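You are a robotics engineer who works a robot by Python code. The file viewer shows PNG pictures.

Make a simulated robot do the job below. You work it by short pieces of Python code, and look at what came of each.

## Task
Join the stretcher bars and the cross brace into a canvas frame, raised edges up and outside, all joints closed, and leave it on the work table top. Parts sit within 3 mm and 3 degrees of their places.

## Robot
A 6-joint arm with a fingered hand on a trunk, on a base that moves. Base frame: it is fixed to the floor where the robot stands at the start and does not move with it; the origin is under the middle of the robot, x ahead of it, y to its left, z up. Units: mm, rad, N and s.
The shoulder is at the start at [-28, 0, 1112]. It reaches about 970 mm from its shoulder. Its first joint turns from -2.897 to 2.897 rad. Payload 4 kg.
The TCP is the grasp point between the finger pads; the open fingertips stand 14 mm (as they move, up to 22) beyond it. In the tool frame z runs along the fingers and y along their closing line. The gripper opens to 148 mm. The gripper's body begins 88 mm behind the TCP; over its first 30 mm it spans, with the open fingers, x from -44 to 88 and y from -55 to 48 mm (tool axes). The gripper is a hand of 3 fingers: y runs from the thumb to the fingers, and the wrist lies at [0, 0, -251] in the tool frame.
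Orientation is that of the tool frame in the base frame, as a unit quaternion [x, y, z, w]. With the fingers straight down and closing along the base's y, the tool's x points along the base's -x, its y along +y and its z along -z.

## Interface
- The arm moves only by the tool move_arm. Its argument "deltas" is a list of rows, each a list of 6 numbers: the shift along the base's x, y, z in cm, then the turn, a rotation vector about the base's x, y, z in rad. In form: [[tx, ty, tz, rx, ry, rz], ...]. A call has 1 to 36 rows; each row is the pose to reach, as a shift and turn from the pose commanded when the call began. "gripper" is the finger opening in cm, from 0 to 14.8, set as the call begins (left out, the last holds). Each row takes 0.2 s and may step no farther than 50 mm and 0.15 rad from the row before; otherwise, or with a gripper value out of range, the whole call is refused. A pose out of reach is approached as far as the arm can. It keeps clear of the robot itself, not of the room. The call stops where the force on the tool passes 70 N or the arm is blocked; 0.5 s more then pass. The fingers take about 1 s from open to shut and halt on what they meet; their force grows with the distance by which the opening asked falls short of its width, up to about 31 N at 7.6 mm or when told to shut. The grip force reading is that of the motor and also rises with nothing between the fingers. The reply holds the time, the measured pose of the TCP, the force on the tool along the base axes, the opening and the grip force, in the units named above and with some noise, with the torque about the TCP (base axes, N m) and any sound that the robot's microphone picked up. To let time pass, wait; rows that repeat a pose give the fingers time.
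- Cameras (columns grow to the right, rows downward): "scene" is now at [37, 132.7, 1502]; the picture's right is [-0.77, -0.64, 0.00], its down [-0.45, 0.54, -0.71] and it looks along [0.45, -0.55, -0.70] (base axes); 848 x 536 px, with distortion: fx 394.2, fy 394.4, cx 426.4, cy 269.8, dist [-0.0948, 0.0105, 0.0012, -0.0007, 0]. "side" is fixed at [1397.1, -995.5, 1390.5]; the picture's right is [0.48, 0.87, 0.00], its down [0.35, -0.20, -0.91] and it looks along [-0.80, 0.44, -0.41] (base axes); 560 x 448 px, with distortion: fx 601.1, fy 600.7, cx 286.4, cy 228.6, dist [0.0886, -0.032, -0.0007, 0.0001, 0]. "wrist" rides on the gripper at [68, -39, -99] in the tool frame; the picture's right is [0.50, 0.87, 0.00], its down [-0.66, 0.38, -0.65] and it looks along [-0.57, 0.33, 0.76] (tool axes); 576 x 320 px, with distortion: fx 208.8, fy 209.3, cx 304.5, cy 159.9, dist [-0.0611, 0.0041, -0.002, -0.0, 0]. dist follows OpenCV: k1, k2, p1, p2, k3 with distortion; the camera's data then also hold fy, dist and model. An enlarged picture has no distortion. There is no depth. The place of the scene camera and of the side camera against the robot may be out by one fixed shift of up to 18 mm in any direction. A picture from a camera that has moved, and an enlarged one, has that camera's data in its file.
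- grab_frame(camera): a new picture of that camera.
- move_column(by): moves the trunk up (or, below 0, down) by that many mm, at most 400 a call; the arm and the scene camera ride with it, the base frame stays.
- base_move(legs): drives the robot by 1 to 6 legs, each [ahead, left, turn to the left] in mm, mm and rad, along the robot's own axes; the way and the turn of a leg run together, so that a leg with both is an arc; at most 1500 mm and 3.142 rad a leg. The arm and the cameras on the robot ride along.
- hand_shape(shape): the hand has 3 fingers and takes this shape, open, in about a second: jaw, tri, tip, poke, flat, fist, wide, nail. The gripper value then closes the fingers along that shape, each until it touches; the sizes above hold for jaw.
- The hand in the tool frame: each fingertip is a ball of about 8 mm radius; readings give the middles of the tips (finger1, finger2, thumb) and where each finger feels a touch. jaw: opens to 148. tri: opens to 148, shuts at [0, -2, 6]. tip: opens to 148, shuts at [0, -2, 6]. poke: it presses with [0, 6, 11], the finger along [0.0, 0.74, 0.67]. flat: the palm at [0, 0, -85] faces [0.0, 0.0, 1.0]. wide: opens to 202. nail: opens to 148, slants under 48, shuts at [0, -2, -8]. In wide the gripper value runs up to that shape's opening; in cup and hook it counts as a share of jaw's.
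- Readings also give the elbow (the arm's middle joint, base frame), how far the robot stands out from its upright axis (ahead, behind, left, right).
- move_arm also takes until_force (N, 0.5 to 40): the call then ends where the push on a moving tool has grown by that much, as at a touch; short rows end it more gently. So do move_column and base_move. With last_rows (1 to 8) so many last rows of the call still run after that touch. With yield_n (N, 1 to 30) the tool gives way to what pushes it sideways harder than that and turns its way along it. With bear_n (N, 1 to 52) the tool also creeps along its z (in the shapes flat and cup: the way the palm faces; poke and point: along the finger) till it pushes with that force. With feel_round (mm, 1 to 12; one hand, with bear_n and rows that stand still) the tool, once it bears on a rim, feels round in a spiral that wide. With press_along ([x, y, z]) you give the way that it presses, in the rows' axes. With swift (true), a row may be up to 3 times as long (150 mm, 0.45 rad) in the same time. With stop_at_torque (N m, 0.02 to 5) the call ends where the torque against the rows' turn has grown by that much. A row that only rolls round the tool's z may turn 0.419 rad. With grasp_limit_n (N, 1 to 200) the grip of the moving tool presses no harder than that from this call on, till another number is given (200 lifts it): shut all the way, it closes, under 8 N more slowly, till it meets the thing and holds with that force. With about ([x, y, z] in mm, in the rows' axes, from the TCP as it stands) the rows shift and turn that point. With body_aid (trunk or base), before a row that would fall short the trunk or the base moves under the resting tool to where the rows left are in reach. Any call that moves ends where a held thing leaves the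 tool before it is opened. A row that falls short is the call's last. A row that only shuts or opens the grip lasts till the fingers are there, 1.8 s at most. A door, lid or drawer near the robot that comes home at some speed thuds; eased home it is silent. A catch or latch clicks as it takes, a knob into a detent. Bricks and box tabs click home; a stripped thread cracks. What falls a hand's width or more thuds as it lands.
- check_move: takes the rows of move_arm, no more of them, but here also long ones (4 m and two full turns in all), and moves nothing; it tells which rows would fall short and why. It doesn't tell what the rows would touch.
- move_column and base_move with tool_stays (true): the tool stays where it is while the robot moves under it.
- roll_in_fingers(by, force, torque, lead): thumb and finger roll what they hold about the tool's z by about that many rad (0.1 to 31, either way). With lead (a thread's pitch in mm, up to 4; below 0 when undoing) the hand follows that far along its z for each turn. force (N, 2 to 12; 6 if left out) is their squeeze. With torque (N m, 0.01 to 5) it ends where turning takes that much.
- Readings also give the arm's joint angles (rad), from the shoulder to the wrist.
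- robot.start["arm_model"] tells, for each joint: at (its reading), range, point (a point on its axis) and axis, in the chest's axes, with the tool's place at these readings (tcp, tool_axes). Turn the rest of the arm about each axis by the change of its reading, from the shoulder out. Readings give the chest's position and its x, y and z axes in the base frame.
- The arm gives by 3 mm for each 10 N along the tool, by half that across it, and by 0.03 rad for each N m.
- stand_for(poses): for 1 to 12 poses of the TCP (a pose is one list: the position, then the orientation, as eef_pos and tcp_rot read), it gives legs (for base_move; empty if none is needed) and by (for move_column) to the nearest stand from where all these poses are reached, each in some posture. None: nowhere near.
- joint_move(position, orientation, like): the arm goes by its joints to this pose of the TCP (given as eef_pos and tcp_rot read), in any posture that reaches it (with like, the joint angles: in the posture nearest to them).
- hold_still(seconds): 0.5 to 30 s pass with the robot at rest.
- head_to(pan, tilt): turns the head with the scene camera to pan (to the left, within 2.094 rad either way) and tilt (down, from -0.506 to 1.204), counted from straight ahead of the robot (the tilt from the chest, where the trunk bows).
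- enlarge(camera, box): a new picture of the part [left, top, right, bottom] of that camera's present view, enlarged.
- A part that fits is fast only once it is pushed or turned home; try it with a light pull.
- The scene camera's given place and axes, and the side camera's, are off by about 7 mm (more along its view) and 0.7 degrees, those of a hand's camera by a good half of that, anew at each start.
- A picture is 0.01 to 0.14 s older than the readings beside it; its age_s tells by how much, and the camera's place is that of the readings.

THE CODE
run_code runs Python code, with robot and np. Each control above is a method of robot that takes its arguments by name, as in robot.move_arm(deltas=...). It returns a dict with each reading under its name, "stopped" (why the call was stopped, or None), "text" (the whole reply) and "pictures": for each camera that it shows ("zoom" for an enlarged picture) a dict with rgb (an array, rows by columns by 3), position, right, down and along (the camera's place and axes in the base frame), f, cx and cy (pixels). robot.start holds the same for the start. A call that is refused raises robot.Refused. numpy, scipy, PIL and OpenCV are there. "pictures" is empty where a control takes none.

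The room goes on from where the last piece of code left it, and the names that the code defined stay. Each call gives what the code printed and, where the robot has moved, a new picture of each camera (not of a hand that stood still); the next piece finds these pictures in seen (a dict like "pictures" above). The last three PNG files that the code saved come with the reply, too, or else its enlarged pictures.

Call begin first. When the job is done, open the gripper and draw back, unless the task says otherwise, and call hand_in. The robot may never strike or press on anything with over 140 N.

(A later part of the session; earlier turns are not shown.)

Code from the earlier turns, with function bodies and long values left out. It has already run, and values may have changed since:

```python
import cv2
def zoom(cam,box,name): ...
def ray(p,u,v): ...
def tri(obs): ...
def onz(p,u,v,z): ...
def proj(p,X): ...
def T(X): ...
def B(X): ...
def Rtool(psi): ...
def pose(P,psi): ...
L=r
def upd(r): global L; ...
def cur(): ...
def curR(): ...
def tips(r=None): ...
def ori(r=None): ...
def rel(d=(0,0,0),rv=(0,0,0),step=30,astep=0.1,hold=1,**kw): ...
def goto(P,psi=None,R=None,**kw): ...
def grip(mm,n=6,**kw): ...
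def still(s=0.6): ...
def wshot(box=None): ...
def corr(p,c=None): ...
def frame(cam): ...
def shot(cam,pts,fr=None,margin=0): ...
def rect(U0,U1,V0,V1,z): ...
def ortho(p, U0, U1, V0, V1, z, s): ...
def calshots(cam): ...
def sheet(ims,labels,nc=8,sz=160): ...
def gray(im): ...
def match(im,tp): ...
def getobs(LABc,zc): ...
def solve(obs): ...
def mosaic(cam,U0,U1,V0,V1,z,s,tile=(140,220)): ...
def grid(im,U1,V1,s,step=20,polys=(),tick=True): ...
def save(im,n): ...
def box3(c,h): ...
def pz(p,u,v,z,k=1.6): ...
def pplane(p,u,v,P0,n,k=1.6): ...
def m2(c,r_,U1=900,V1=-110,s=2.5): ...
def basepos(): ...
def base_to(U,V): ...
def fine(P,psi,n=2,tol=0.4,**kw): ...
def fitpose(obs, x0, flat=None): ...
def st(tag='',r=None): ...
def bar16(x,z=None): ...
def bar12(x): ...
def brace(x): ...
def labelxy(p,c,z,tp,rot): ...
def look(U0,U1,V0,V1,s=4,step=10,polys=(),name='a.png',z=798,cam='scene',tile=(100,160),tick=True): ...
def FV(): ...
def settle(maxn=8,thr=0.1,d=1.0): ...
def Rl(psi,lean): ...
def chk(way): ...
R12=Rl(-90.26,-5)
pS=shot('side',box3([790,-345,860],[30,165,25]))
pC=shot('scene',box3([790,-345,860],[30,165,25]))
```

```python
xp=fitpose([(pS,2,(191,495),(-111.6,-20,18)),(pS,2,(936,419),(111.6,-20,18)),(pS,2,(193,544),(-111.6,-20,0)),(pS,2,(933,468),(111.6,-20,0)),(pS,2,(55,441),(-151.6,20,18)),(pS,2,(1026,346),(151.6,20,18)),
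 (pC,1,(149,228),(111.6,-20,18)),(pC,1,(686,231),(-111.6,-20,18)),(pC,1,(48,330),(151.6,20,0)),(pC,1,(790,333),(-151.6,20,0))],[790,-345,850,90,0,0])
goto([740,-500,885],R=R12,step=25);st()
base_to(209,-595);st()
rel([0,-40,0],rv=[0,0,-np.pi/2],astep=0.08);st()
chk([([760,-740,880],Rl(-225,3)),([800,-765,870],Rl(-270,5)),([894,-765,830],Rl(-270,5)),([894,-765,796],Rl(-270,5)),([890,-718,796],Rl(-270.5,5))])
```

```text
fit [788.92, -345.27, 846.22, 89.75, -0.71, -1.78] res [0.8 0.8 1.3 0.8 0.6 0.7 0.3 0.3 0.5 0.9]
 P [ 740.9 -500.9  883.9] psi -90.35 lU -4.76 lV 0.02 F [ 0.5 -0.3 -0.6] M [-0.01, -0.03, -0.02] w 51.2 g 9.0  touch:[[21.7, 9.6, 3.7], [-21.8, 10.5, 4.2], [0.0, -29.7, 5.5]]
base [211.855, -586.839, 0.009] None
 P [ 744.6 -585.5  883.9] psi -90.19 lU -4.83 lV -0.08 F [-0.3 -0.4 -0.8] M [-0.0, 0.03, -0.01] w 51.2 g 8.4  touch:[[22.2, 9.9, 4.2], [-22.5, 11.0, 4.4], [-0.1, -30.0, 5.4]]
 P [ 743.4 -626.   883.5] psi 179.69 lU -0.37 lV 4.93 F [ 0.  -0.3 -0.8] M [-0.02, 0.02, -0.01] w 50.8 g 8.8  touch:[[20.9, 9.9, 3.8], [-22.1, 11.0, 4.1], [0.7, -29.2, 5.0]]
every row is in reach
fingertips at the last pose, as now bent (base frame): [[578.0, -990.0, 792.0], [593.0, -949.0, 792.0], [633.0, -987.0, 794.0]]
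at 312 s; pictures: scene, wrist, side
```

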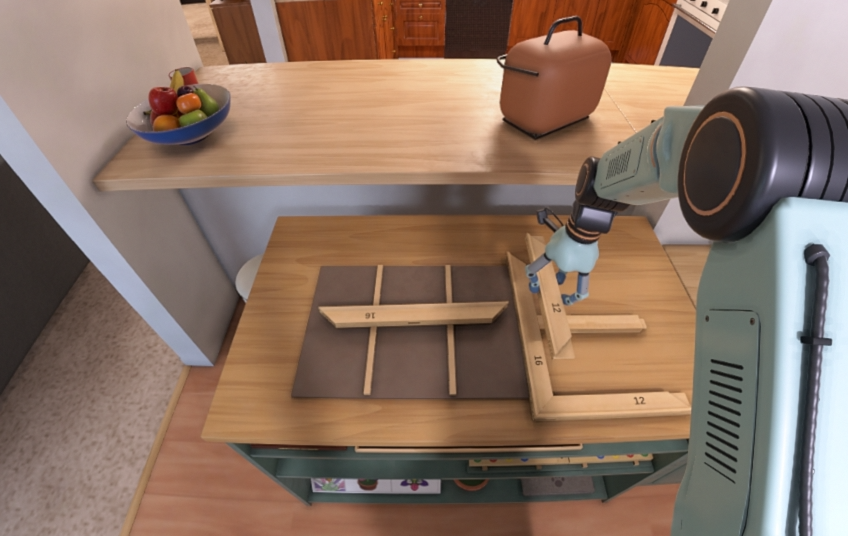

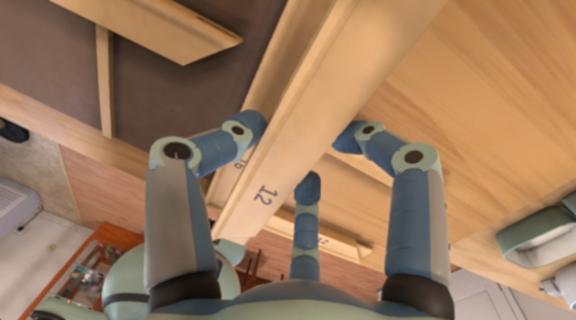

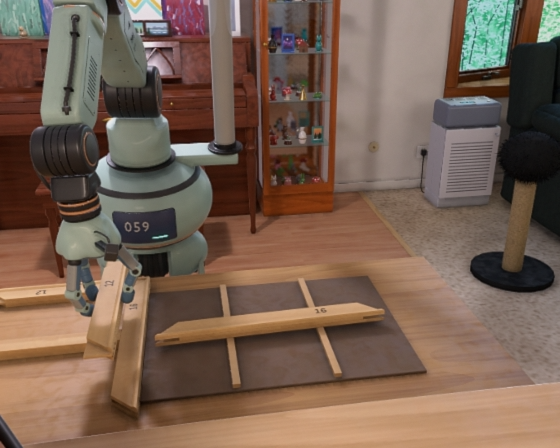

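```python
goto([760,-750,880],R=Rl(-225,3.5),step=25,astep=0.08)
goto([800,-767,870],R=Rl(-270,6),step=25,astep=0.08);st()
goto([896.5,-767,820],R=Rl(-270.2,6.3),step=15,hold=2);st();print(L['joint angles'])
rel([0,0,803-cur()[2]],step=2,until_force=2.5,hold=3);st()
settle(thr=0.0)
im=look(850,950,-930,-560,s=3.5,polys=[bar12(np.array([904.5,-765,-90.26]))])
```

```text
P [ 800.2 -767.5  870.5] psi 90.04 lU 6.10 lV -0.10 F [ 0.8 -0.6 -1. ] M [0.0, 0.02, 0.0] w 50.8 g 9.1  touch:[[20.4, 9.7, 4.2], [-21.8, 9.9, 4.6], [-0.1, -30.0, 4.2]]
 P [ 895.8 -767.5  818.9] psi 89.56 lU 6.32 lV -0.00 F [ 0.3  0.5 -0.8] M [0.0, 0.0, 0.01] w 50.9 g 9.5  touch:[[20.4, 9.5, 4.2], [-21.8, 9.8, 4.6], [0.0, -30.4, 5.1]]
[0.258, 1.196, 0.0, 0.623, 0.072, 1.079, 2.869]
 P [ 898.2 -768.8  804.8] psi 89.56 lU 6.41 lV -0.07 F [-0.1  0.2 -0.6] M [-0.01, -0.01, 0.0] w 50.9 g 8.4  touch:[[20.1, 9.9, 3.9], [-20.5, 10.1, 4.0], [0.3, -29.0, 5.2]]
 P [ 896.5 -767.4  803. ] psi 89.56 lU 6.41 lV -0.07 F [-0.  -0.1 -1.1] M [-0.01, 0.02, 0.02] w 50.9 g 8.7  touch:[[21.2, 9.8, 3.4], [-20.9, 9.4, 4.3], [0.3, -30.1, 5.0]]
 P [ 896.5 -767.4  803. ] psi 89.56 lU 6.41 lV -0.07 F [ 0.   0.2 -0.6] M [-0.02, -0.02, -0.02] w 50.9 g 9.0  touch:[[20.9, 11.0, 3.5], [-21.8, 10.4, 4.3], [0.4, -30.0, 5.3]]
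 P [ 897.4 -766.7  800.6] psi 89.56 lU 6.41 lV -0.07 F [-0.1  0.4 -1. ] M [0.03, 0.04, 0.02] w 50.9 g 9.1  touch:[[20.9, 10.9, 4.8], [-21.0, 10.3, 4.6], [0.2, -30.4, 4.7]]
 P [ 896.2 -768.   799.7] psi 89.56 lU 6.41 lV -0.07 F [-0.1  0.3 -0.6] M [0.0, 0.0, -0.02] w 50.9 g 8.6  touch:[[20.5, 9.9, 4.4], [-21.1, 9.9, 3.4], [-0.3, -30.0, 5.4]]
 P [ 897.  -767.   800.3] psi 89.56 lU 6.41 lV -0.07 F [ 0.4 -0.  -0.9] M [-0.02, 0.02, 0.02] w 50.9 g 8.9  touch:[[21.1, 10.2, 4.7], [-21.2, 10.0, 4.0], [-0.1, -29.4, 4.9]]
 P [ 897.4 -767.6  797.9] psi 89.56 lU 6.41 lV -0.07 F [ 0.2 -0.5 -0.9] M [0.02, 0.02, 0.03] w 50.9 g 8.8  touch:[[20.8, 9.9, 3.9], [-20.7, 9.6, 3.1], [-0.8, -29.4, 4.8]]
 P [ 897.4 -767.6  797.7] psi 89.56 lU 6.41 lV -0.07 F [ 0.1  0.1 -0.1] M [-0.01, -0.0, -0.02] w 50.9 g 8.5  touch:[[21.2, 9.6, 4.3], [-21.6, 10.4, 4.5], [0.4, -30.5, 5.4]]
 P [ 896.6 -768.2  795.3] psi 89.56 lU 6.41 lV -0.07 F [0.4 0.8 1.6] M [-0.01, 0.03, -0.01] w 51.1 g 8.5  touch:[[21.3, 10.1, 3.8], [-21.2, 10.6, 3.4], [-0.3, -30.8, 5.3]]
at 331 s; pictures: scene, wrist, side, a.png
```

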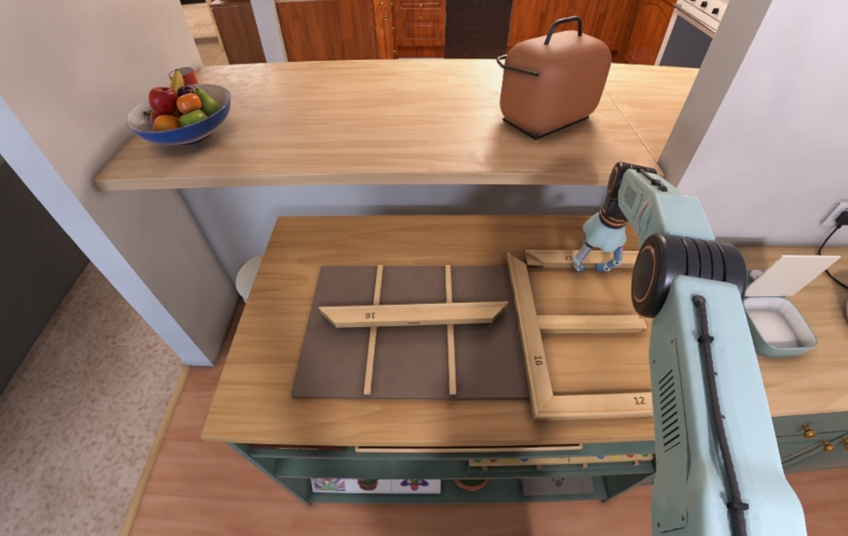

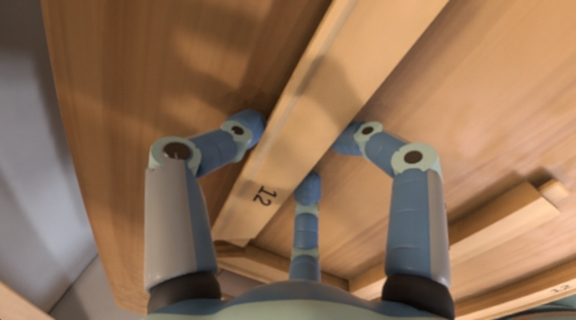

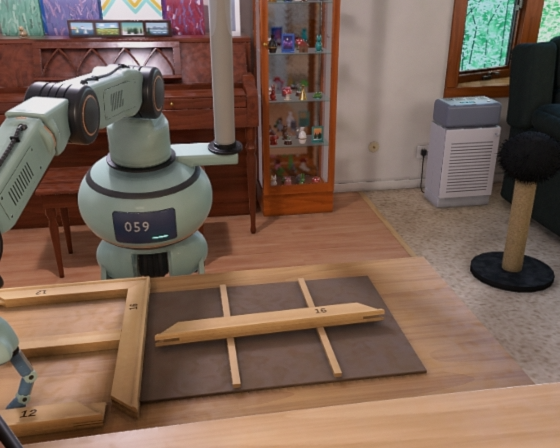

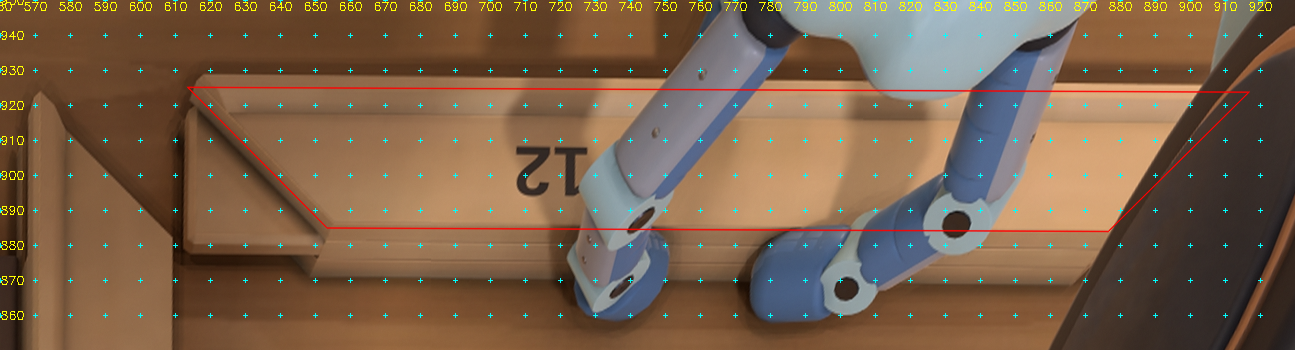

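```python
rel([0,0,0.4],rv=[0,0,np.radians(0.4)],hold=3);st()
for i in range(8):
    rel([-0.12,5,0],step=1.7,hold=3);st()
    if L['stopped'] or FV()[1]<-2.2: break
im=look(850,950,-930,-560,s=3.5,polys=[])
save(shot('side',box3([900,-610,790],[40,60,15]))['rgb'],'b.png')
```

```text
P [ 896.5 -768.1  795.6] psi 89.97 lU 6.32 lV 0.02 F [0.6 0.2 0.3] M [0.06, 0.04, -0.04] w 51.1 g 9.5  touch:[[20.6, 9.8, 4.3], [-20.8, 10.0, 4.0], [0.2, -30.8, 5.2]]
 P [ 894.5 -762.2  797.7] psi 89.97 lU 6.32 lV 0.02 F [ 0.1 -0.8  1.1] M [0.01, 0.03, 0.0] w 51.1 g 8.6  touch:[[20.9, 10.2, 3.2], [-20.9, 9.8, 4.0], [0.1, -30.3, 4.7]]
 P [ 896.7 -757.6  797.1] psi 90.13 lU 6.32 lV 0.03 F [-0.2 -0.1  0.3] M [0.02, 0.03, -0.01] w 51.1 g 9.1  touch:[[21.3, 9.7, 5.2], [-21.4, 9.6, 3.4], [-0.5, -30.4, 5.0]]
 P [ 897.4 -752.   796.7] psi 89.97 lU 6.32 lV 0.02 F [ 0.4 -0.2  0.2] M [-0.01, 0.01, 0.0] w 51.1 g 8.5  touch:[[21.0, 10.4, 3.8], [-21.5, 10.1, 4.1], [0.5, -30.5, 5.5]]
 P [ 896.3 -748.5  797.2] psi 89.97 lU 6.32 lV 0.02 F [-0.6 -0.7  0.6] M [0.02, -0.0, 0.03] w 51.1 g 9.1  touch:[[21.7, 10.3, 4.1], [-20.8, 9.3, 3.5], [0.1, -29.9, 5.6]]
 P [ 897.1 -742.1  796.8] psi 89.97 lU 6.32 lV 0.02 F [ 0.3 -0.5 -0.1] M [0.0, 0.02, -0.03] w 51.0 g 9.1  touch:[[20.8, 10.6, 3.8], [-21.0, 9.9, 4.1], [-0.4, -28.9, 5.2]]
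 P [ 896.3 -736.9  796.8] psi 89.97 lU 6.32 lV 0.02 F [ 0.  -1.2  2.6] M [-0.01, 0.07, 0.03] w 50.9 g 8.9  touch:[[21.7, 10.1, 4.3], [-21.1, 10.1, 4.0], [-0.2, -29.9, 4.9]]
 P [ 896.3 -732.2  796. ] psi 90.13 lU 6.32 lV 0.03 F [-0.2 -0.9  0.4] M [-0.03, 0.03, 0.01] w 50.9 g 9.1  touch:[[19.9, 10.3, 5.0], [-21.6, 9.5, 3.4], [0.0, -30.0, 5.1]]
 P [ 895.4 -727.4  798.5] psi 89.97 lU 6.32 lV 0.02 F [ 0.5 -0.3 -0.1] M [-0.04, 0.04, 0.01] w 51.1 g 8.9  touch:[[20.8, 10.0, 4.1], [-20.5, 9.9, 4.1], [-0.6, -30.2, 4.8]]
at 342 s; pictures: scene, wrist, side, a.png, b.png
```

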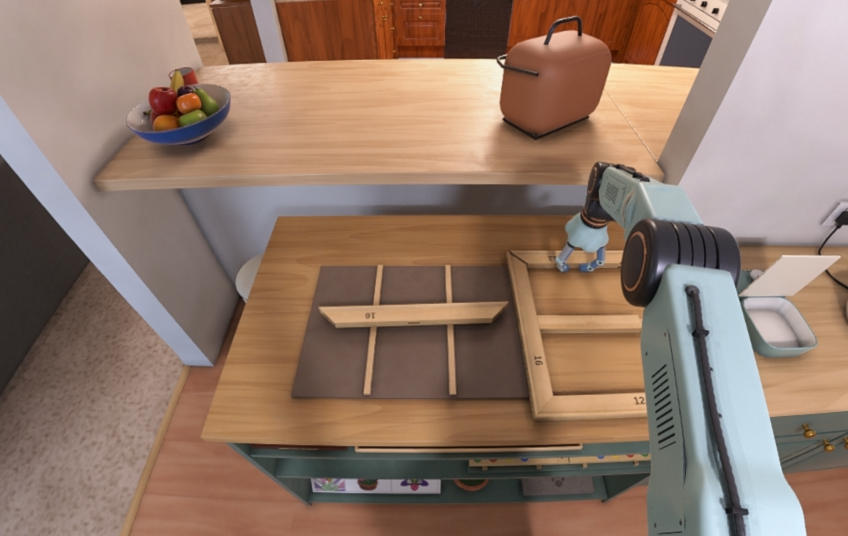

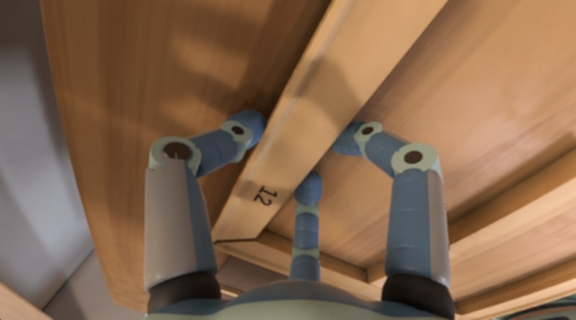

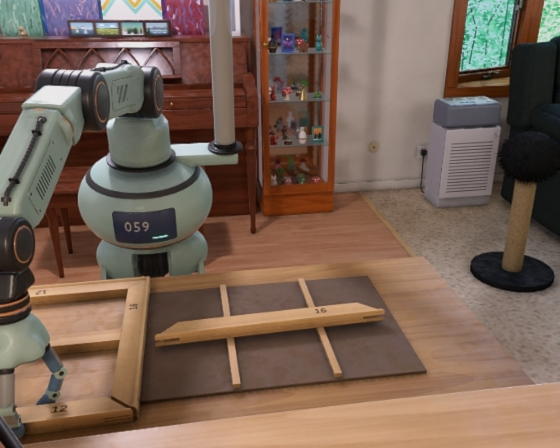

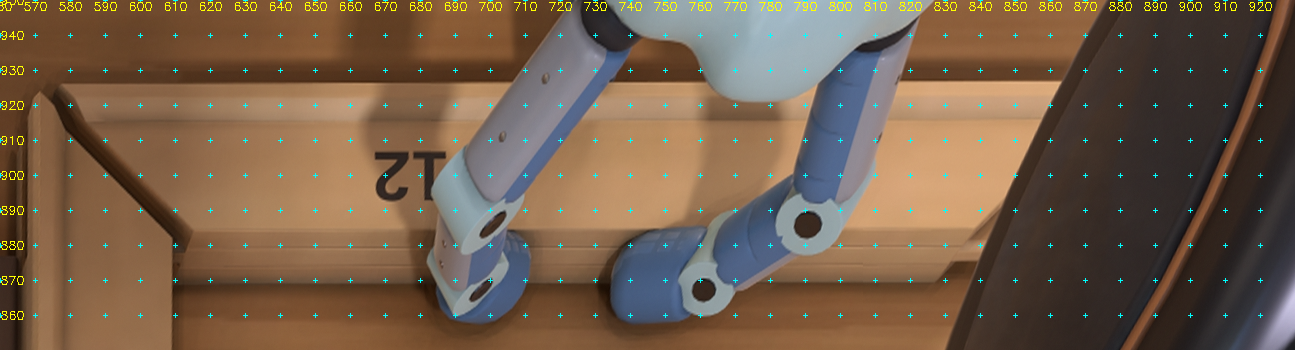

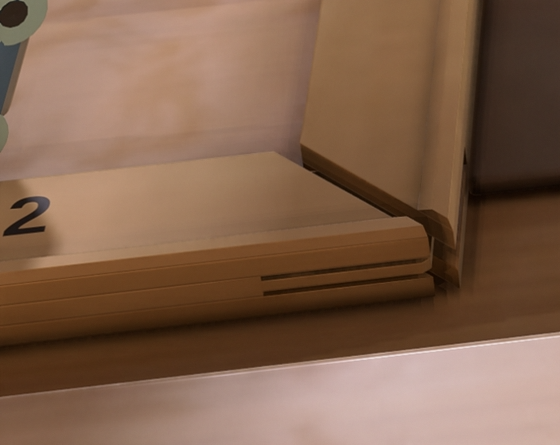

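```python
rel([-1.8,3,0],rv=[0,0,np.radians(-0.3)],step=1,hold=3);st()
rel([-0.6,1.5,0],step=1,hold=3);st()
for i in range(5):
    rel([-0.15,0.7,0],step=0.8,hold=3);st()
    if FV()[1]<-2.0: break
im=look(850,950,-930,-560,s=3.5,polys=[])
save(shot('side',box3([900,-610,790],[40,60,15]))['rgb'],'b.png')
```

```text
P [ 895.5 -724.9  796.9] psi 89.97 lU 6.32 lV 0.02 F [ 0.8 -0.5  1.4] M [0.03, 0.02, -0.01] w 51.1 g 9.1  touch:[[20.8, 10.4, 3.6], [-21.0, 9.7, 3.9], [-0.5, -29.6, 4.6]]
 P [ 893.6 -723.1  796.3] psi 89.97 lU 6.32 lV 0.02 F [ 0.6 -0.9  1.2] M [0.04, 0.04, -0.02] w 51.1 g 9.2  touch:[[20.5, 9.3, 3.8], [-20.7, 10.1, 3.6], [0.1, -29.9, 5.0]]
 P [ 894.6 -722.   795.9] psi 89.97 lU 6.32 lV 0.02 F [ 0.5 -0.4  0.6] M [-0.06, 0.04, 0.0] w 51.1 g 9.0  touch:[[20.0, 10.0, 4.2], [-20.6, 10.2, 4.5], [0.1, -30.3, 5.5]]
 P [ 894.6 -722.1  795.9] psi 89.97 lU 6.32 lV 0.02 F [-0.3 -0.5  0.3] M [-0.0, 0.01, -0.02] w 51.1 g 9.0  touch:[[20.7, 10.6, 5.1], [-21.3, 10.4, 3.5], [0.0, -30.2, 5.2]]
 P [ 892.9 -721.4  797.9] psi 89.97 lU 6.32 lV 0.02 F [-0.1 -0.3  0. ] M [0.02, 0.02, 0.0] w 51.1 g 9.1  touch:[[20.0, 10.4, 3.4], [-21.3, 10.3, 4.2], [0.3, -30.0, 4.6]]
 P [ 893.1 -720.9  796.2] psi 89.97 lU 6.32 lV 0.02 F [ 0.2 -0.9 -0.2] M [0.01, 0.03, -0.04] w 51.1 g 8.8  touch:[[19.4, 9.9, 4.2], [-21.5, 10.0, 4.2], [-0.2, -30.7, 4.9]]
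 P [ 892.2 -718.6  796.6] psi 89.88 lU 6.32 lV 0.01 F [ 0.8 -2.5 -0.1] M [-0.0, 0.01, -0.04] w 50.7 g 9.4  touch:[[20.5, 9.8, 4.6], [-20.2, 9.6, 3.5], [0.2, -30.2, 4.7]]
at 349 s; pictures: scene, wrist, side, a.png, b.png
```

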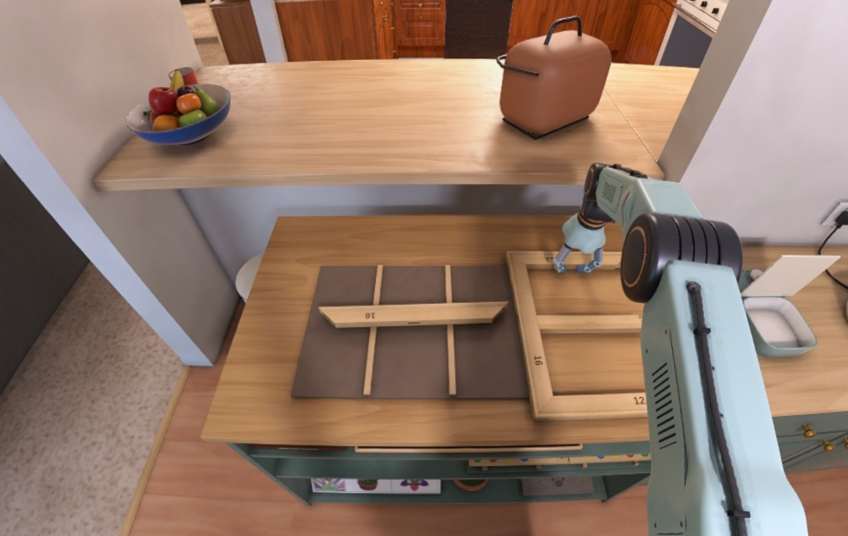

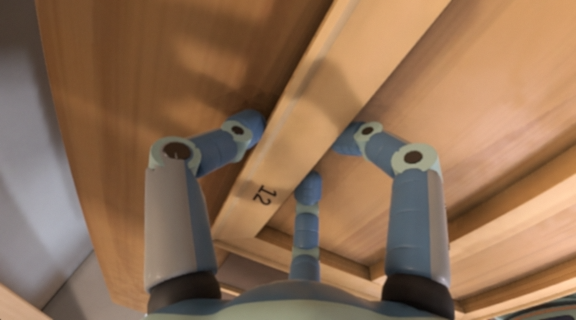

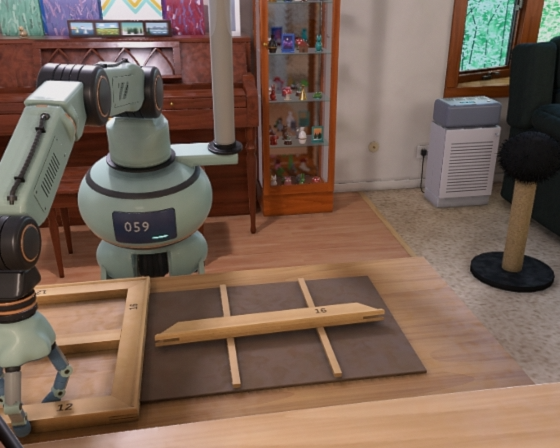

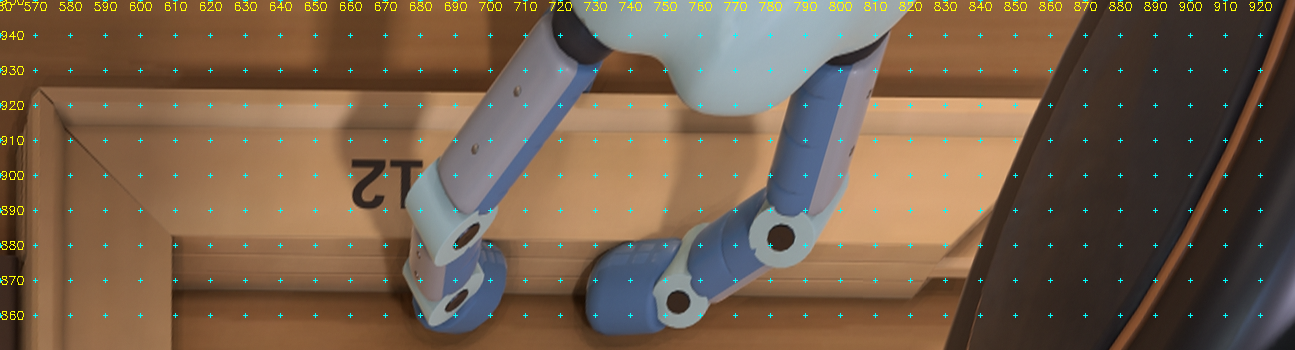

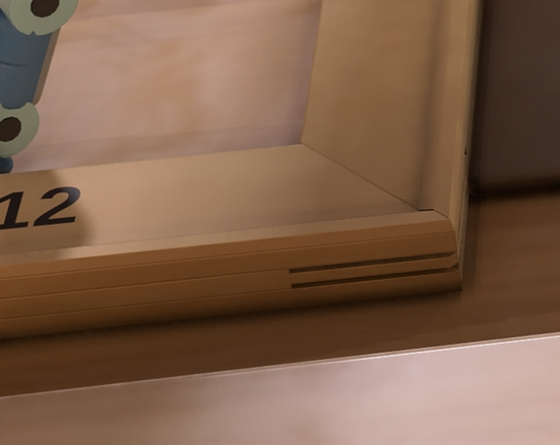

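```python
rel([0.9,-0.2,0],rv=[0,0,np.radians(0.4)],hold=3);st()
rel([0,-0.4,0.4],hold=2);st()
grip(58,n=3);grip(67,n=4);st();rel([-4,0,40],step=10)
goto([780,-700,880],R=Rl(-225,2));goto([700,-500,900],-150);goto([700,-300,920],-90);still()
base_to(207,-690)
goto([620,-1000,950],-90);still()
im=look(490,950,-900,-540,s=2.2,step=20,tile=(150,200),polys=[])
```

```text
P [ 893.7 -718.8  796.9] psi 89.97 lU 6.32 lV 0.02 F [ 0.3 -1.   0.4] M [0.03, 0.03, -0.08] w 50.7 g 8.4  touch:[[19.4, 10.6, 3.0], [-20.2, 10.0, 4.2], [-0.2, -30.7, 4.7]]
 P [ 894.3 -718.8  797.1] psi 89.97 lU 6.32 lV 0.02 F [ 0.4 -0.5 -0.8] M [-0.02, 0.0, -0.07] w 50.7 g 8.9  touch:[[19.8, 10.8, 3.6], [-20.5, 10.1, 4.5], [-0.1, -30.4, 4.4]]
 P [ 894.9 -719.2  798.5] psi 89.97 lU 6.32 lV 0.02 F [0.2 0.1 1.7] M [0.01, 0.09, -0.03] w 68.5 g 0.0  touch:[[34.7, 25.6, 14.2], [-34.8, 26.0, 15.2], None]
base [209.209, -694.206, -0.003] None
at 370 s; pictures: scene, wrist, side, a.png
```

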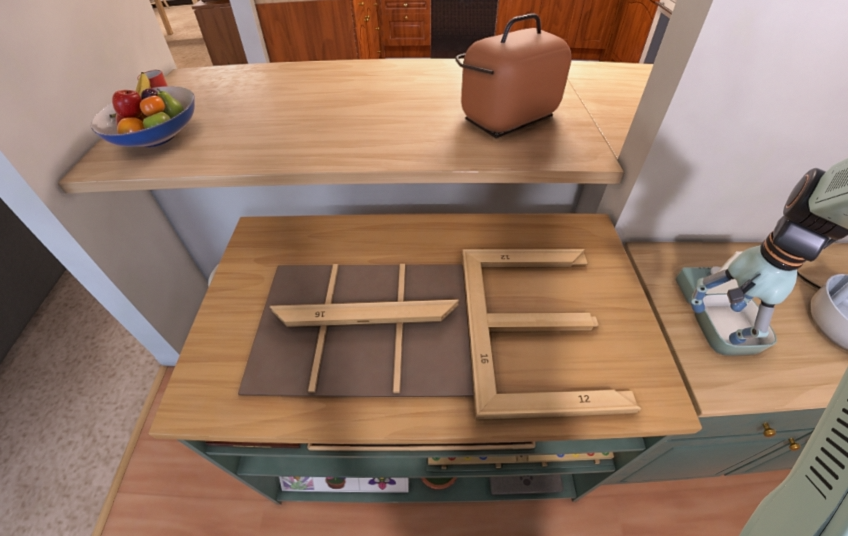

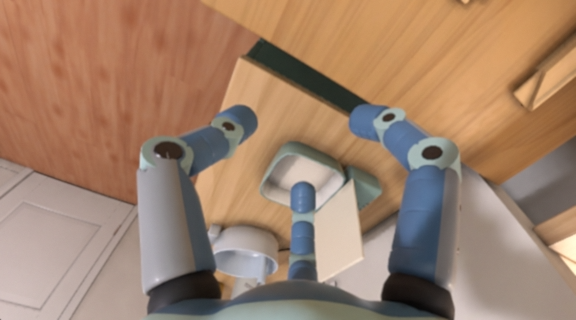

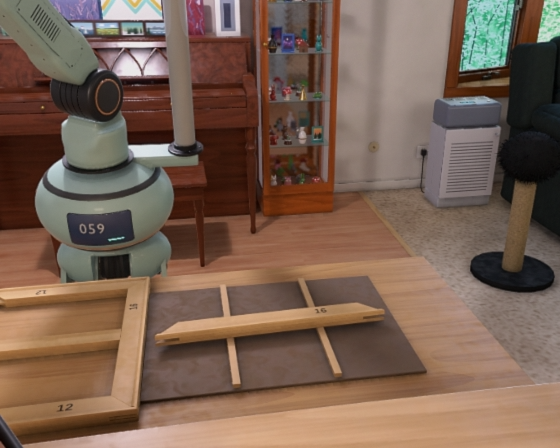

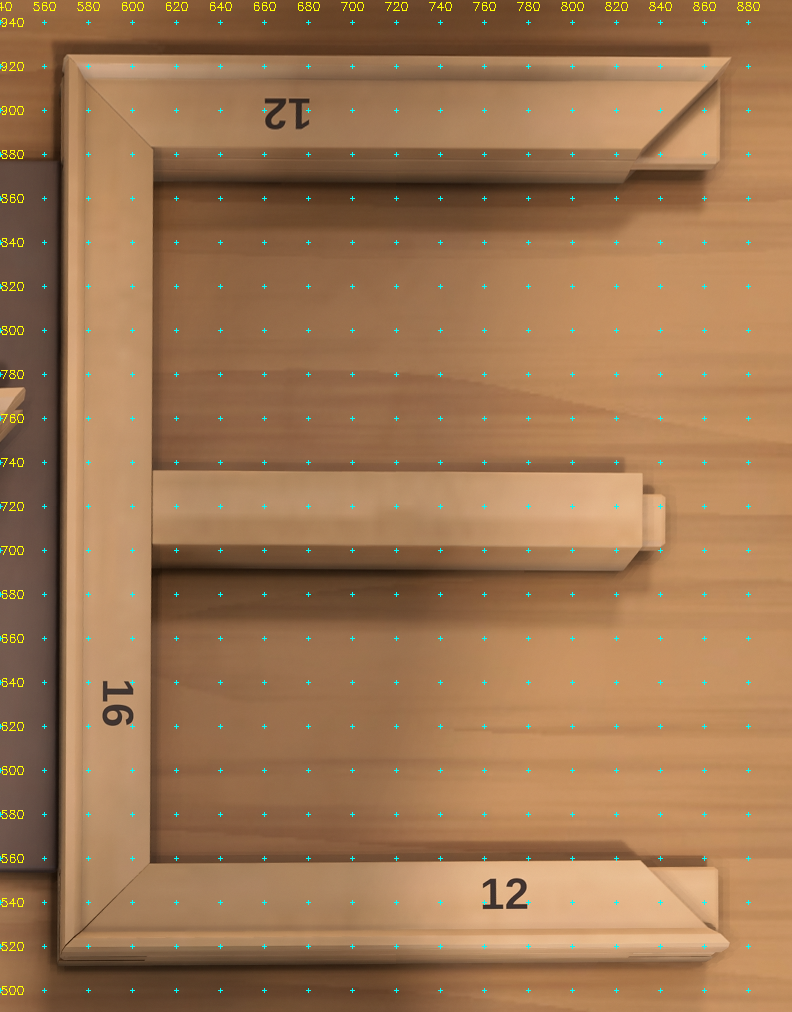

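```python
def patch(c,h=20,s=8,z=798,cam='scene',fr=None):
    p=shot(cam,rect(c[0]-h,c[0]+h,c[1]-h,c[1]+h,z),fr,margin=2)
    return grid(ortho(p,c[0]-h,c[0]+h,c[1]-h,c[1]+h,z,s),c[0]+h,c[1]+h,s,step=5)
def patches(cs,name='a.png',nc=2,h=22,s=8,**kw):
    fr=frame(kw.get('cam','scene'));ims=[patch(c,h,s,fr=fr,**kw) for c in cs]
    rows=[np.hstack(ims[i:i+nc]) for i in range(0,len(ims),nc)];save(np.vstack(rows),name)
patches([(885,-610),(885,-835),(720,-610),(720,-835),(555,-610),(555,-835)])
```

```text
at 370 s; pictures: a.png
```

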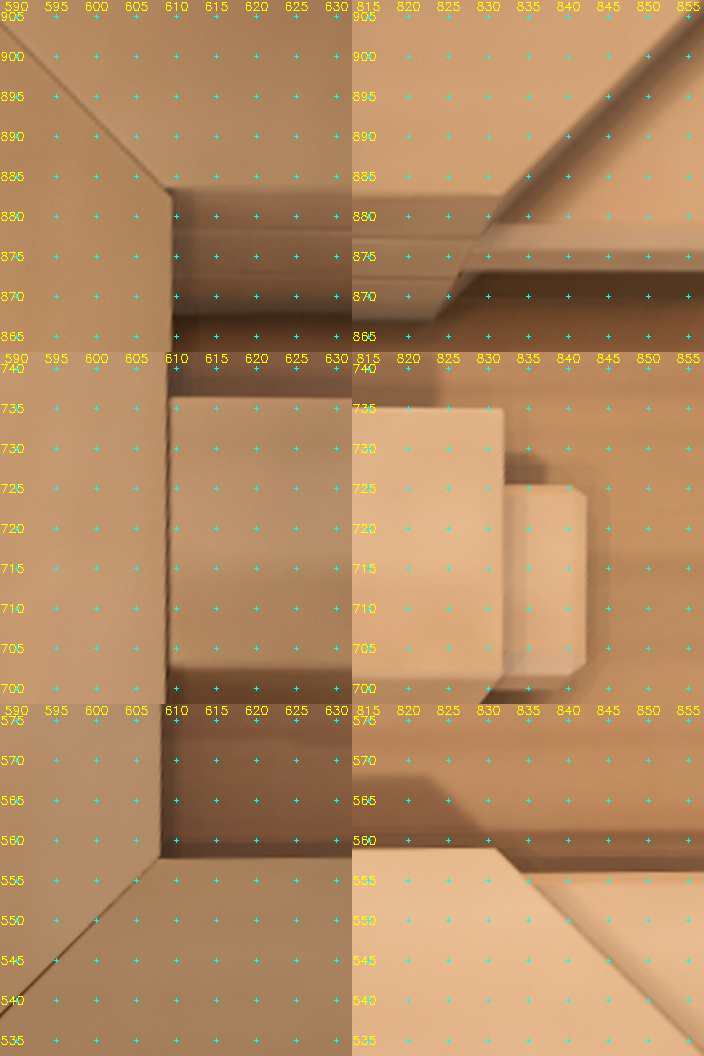

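```python
goto([600,-850,930],-90,gripper=8.0);goto([549,-774,840],-90.3);goto([549,-774,815],-90.3,hold=2);st()
rel([0,0,797.5-cur()[2]],step=3,until_force=3,hold=2);st();print(tips())
for i in range(10):
    rel([-1,0,0],hold=2);st()
    if 'touch' in L: break
print(tips())
patches([(555,-610),(555,-835)])
```

```text
P [ 550.9 -772.8  814.9] psi -90.57 lU 0.00 lV 0.00 F [-0.3 -0.3 -0.7] M [0.01, 0.01, -0.03] w 79.6 g 0.1 
 P [ 550.8 -773.   800.1] psi -90.41 lU 0.00 lV 0.00 F [-0.2 -0.1 -0. ] M [-0.01, -0.01, -0.02] w 79.6 g 0.1 
[[ 574.4 -732.2  793.8]
 [ 573.2 -814.   794.3]
 [ 502.7 -772.1  794. ]]
 P [ 549.8 -773.   799.2] psi -90.57 lU 0.00 lV 0.00 F [ 0.6  0.1 -0. ] M [0.01, 0.0, -0.02] w 79.6 g 0.0 
 P [ 548.3 -774.1  798.5] psi -90.57 lU 0.00 lV 0.00 F [ 0.1  0.1 -0.3] M [0.02, -0.02, 0.01] w 79.6 g 0.0 
 P [ 547.4 -773.6  799.9] psi -90.57 lU 0.00 lV 0.00 F [ 0.1  0.3 -0.3] M [0.0, 0.02, -0.06] w 79.6 g 0.1 
 P [ 548. -772.  799.] psi -90.41 lU 0.00 lV 0.00 F [-0.   0.2  0.2] M [0.01, 0.03, 0.0] w 79.6 g 0.0 
 P [ 546.5 -772.8  801.3] psi -90.57 lU 0.00 lV 0.00 F [-0.  -0.2 -0.3] M [0.0, 0.02, -0.03] w 79.6 g 0.1 
 P [ 545.6 -773.3  800. ] psi -90.57 lU 0.00 lV 0.00 F [ 0.2 -0.1  0.3] M [0.01, -0.03, -0.02] w 79.6 g 0.0 
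 P [ 544.4 -772.8  799.4] psi -90.57 lU 0.00 lV 0.00 F [-0.  -0.1 -0.2] M [0.01, -0.01, -0.01] w 79.6 g 0.1 
 P [ 544.5 -772.   799.2] psi -90.41 lU 0.00 lV 0.00 F [ 0.3  0.4 -0.1] M [0.02, -0.02, 0.02] w 79.7 g 0.0 
 P [ 542.4 -771.7  800.5] psi -90.41 lU 0.00 lV 0.00 F [ 0.2 -0.1 -0.3] M [0.01, -0.01, 0.02] w 79.7 g 0.1 
 P [ 540.4 -772.8  798.8] psi -90.41 lU 0.00 lV 0.00 F [ 0.   0.1 -0.1] M [0.01, -0.03, 0.04] w 79.7 g 0.0 
[[ 564.  -732.   792.5]
 [ 564.3 -814.3  792.9]
 [ 492.3 -771.9  792.7]]
at 383 s; pictures: scene, wrist, side, a.png
```

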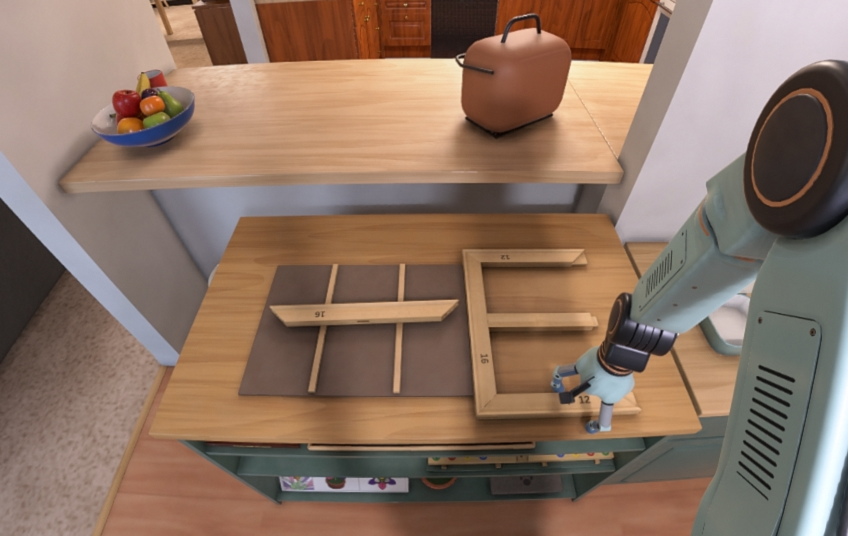

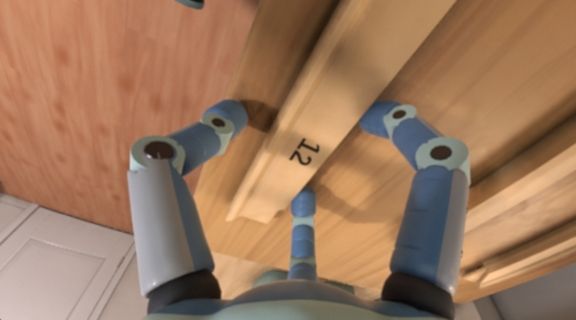

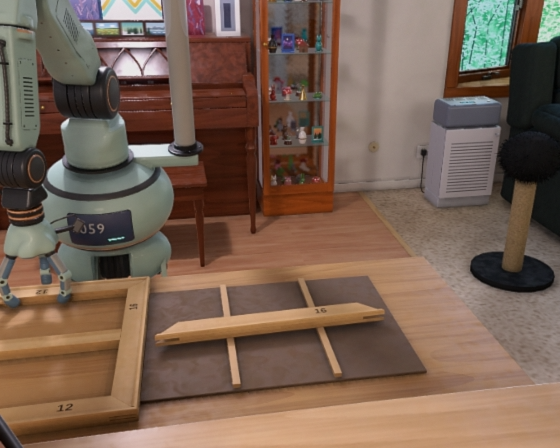

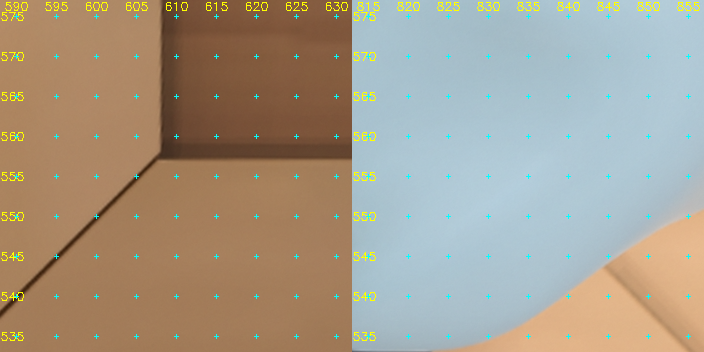

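```python
rel([5,0,0],step=2);rel([0,0,50],step=12);goto([640,-560,900],-90);goto([700,-480,900],-90)
base_to(207,-520);goto([640,-820,930],-90);still()
patches([(885,-610),(885,-835),(720,-610),(720,-835),(555,-610),(555,-835)])
im2=look(690,780,-570,-130,s=3,z=811.3,name='b.png',tile=(140,220))
```

```text
base [203.524, -515.519, 0.003] None
at 396 s; pictures: scene, wrist, side, a.png, b.png
```

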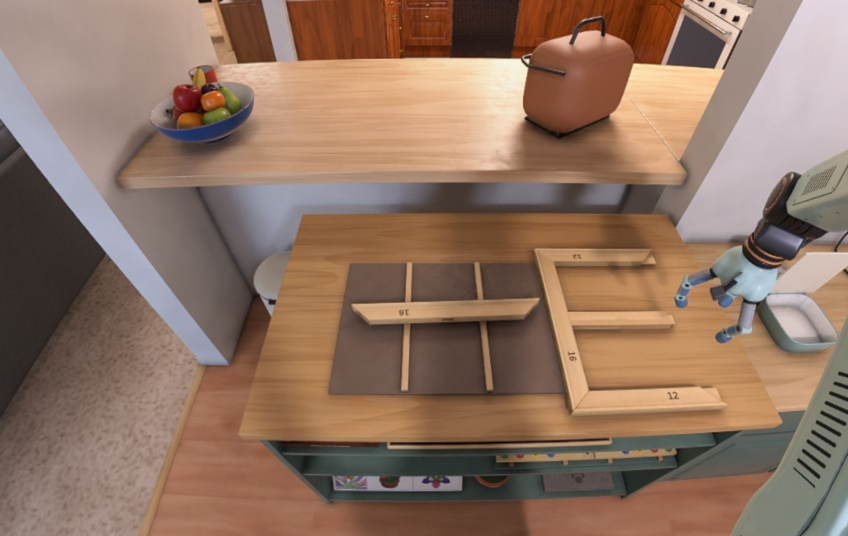

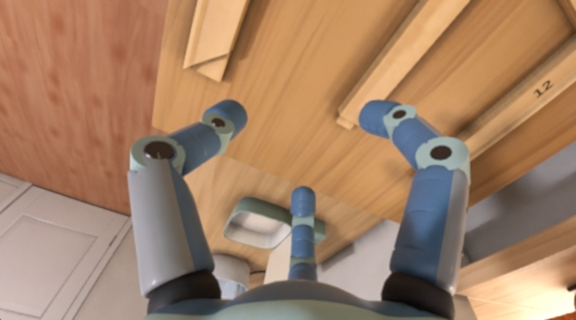

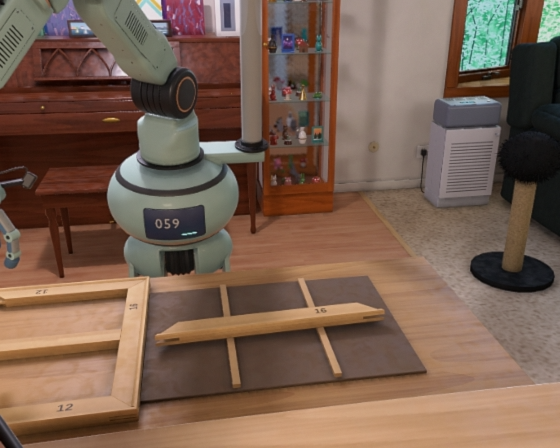

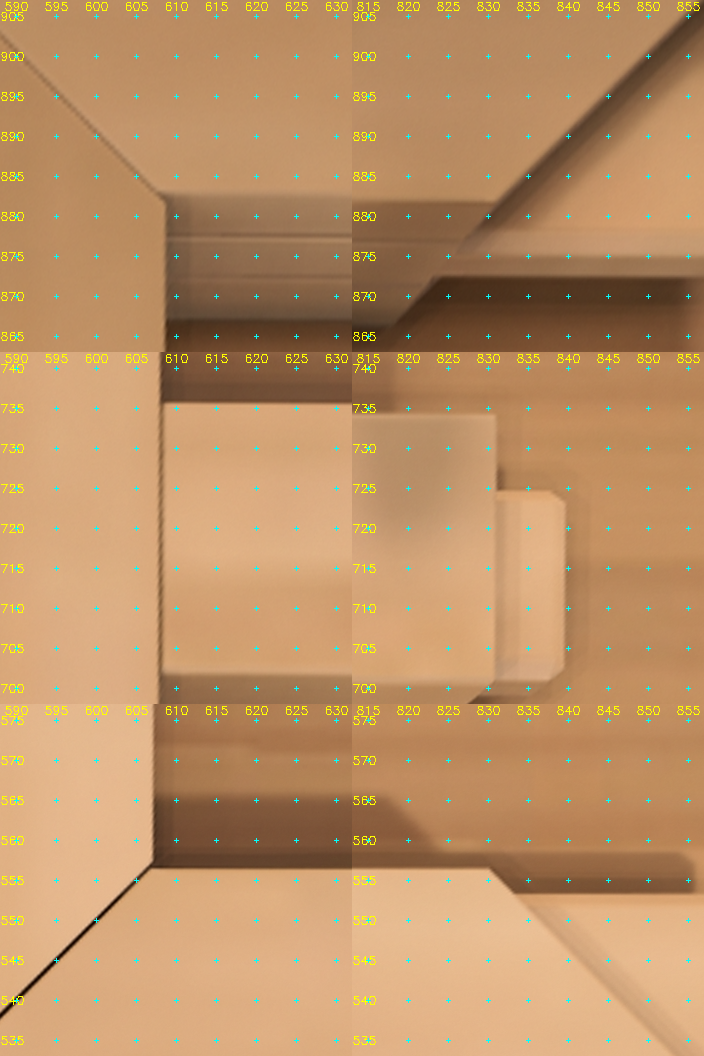

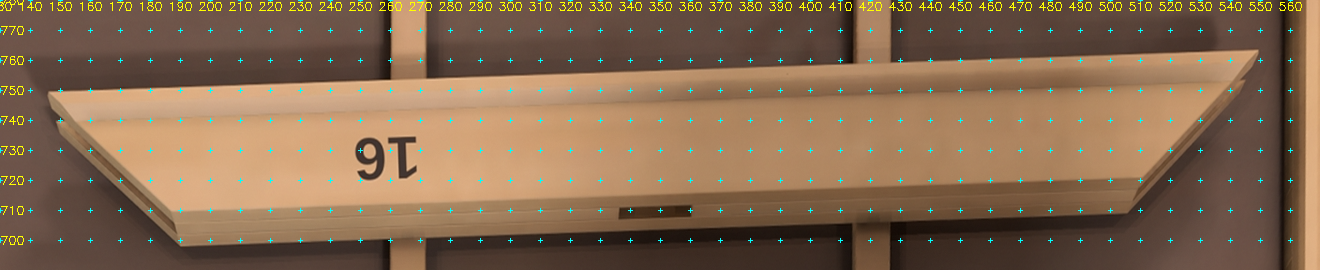

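```python
goto([720,-500,890],-88,gripper=6.8);goto([745.2,-348.5,840],-87.9,hold=2);st()
goto([745.2,-348.5,810.5],-87.9,step=4,until_force=3,hold=2);st();print(tips())
grip(45,n=7,grasp_limit_n=10);st('grip');print(L['fingertips'])
rel([0,0,12],step=3);still();st()
rel([0,0,55],step=10);still();st();print(L['fingertips'])
```

```text
P [ 746.3 -348.6  839.5] psi -87.87 lU -0.38 lV 0.26 F [ 0.6  0.2 -0.2] M [0.03, 0.01, 0.01] w 67.0 g 0.0 
 P [ 744.7 -347.3  810.4] psi -87.87 lU 0.31 lV -0.35 F [0.  0.2 0. ] M [-0.02, -0.02, 0.0] w 67.0 g 0.1 
[[ 764.6 -310.6  804.3]
 [ 766.7 -383.1  804. ]
 [ 703.3 -349.4  804.4]]
grip P [ 744.8 -347.3  810.1] psi -87.87 lU 0.31 lV -0.35 F [ 0.3 -0.1  0. ] M [-0.01, -0.0, -0.02] w 48.7 g 9.6  touch:[[23.5, 9.8, 4.4], [-21.8, 9.7, 3.9], [-0.4, -30.6, 3.8]]
[[22.9, 16.2, 4.1], [-21.7, 15.6, 4.4], [0.1, -34.7, 5.8]]
 P [ 743.3 -346.8  824. ] psi -87.87 lU 0.31 lV -0.35 F [-0.1 -0.2 -1.5] M [0.0, 0.0, -0.01] w 48.3 g 10.0  touch:[[20.8, 9.8, 4.5], [-21.2, 10.4, 3.3], [-0.1, -29.3, 4.0]]
 P [ 743.7 -346.8  877.4] psi -87.87 lU 0.38 lV -0.26 F [ 0.1 -0.2 -0.9] M [-0.01, 0.01, -0.01] w 48.3 g 10.2  touch:[[21.1, 9.9, 3.7], [-21.0, 9.8, 4.4], [0.1, -30.0, 4.5]]
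[[21.1, 15.3, 3.8], [-21.3, 15.6, 3.6], [-0.1, -34.8, 6.0]]
at 408 s; pictures: scene, wrist, side
```

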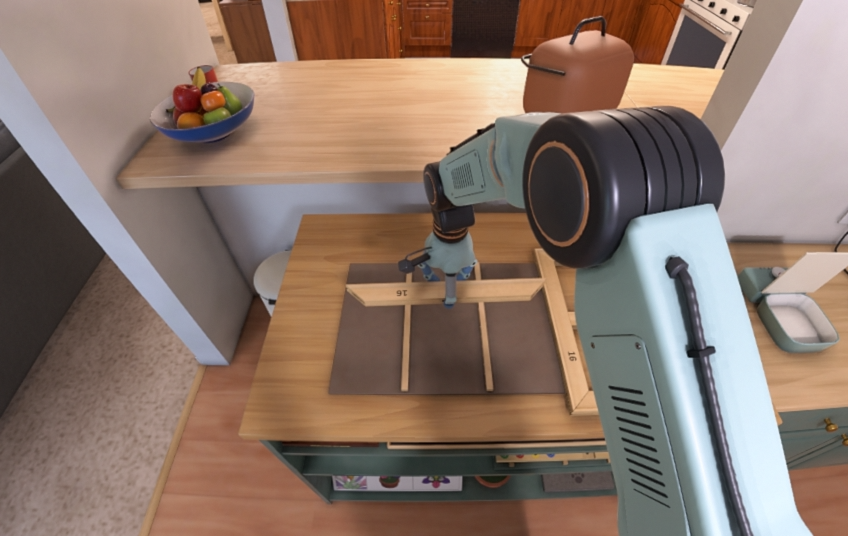

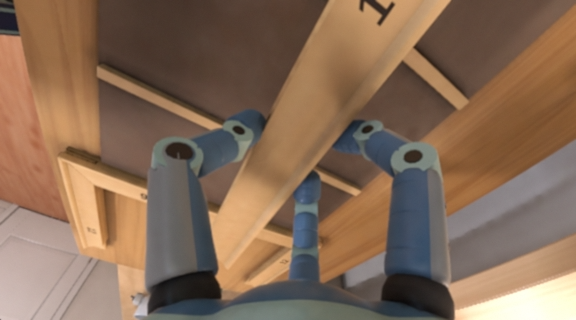

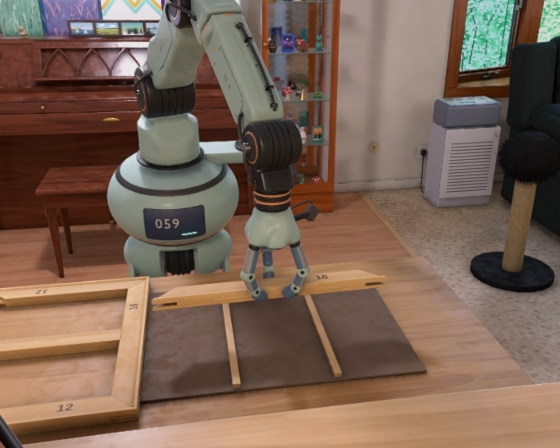

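```python
goto([730,-480,890],-135,step=20,astep=0.07);goto([720,-600,890],-180.3,step=20,astep=0.07);st()
base_to(205,-660)
goto([720,-912,880],-180.3,step=25);goto([720,-912,835],-180.3,step=12,hold=2);st();print(L['joint angles'])
```

```text
P [ 719.3 -601.2  888.1] psi -179.80 lU -0.04 lV 0.23 F [-0.2 -0.8 -1.5] M [-0.04, -0.01, -0.02] w 48.3 g 10.0  touch:[[20.0, 10.2, 3.4], [-18.9, 9.3, 4.2], [0.1, -30.3, 4.0]]
base [205.682, -662.139, -0.001] None
 P [ 719.6 -912.9  836. ] psi -179.91 lU 0.47 lV -0.03 F [ 0.4 -0.3 -1.1] M [-0.03, 0.01, -0.02] w 48.2 g 10.5  touch:[[19.9, 9.9, 3.5], [-20.7, 10.2, 4.1], [-0.4, -30.1, 4.6]]
[0.435, 0.81, 0.0, 1.403, 0.087, 0.792, 1.079]
at 419 s; pictures: scene, wrist, side
```

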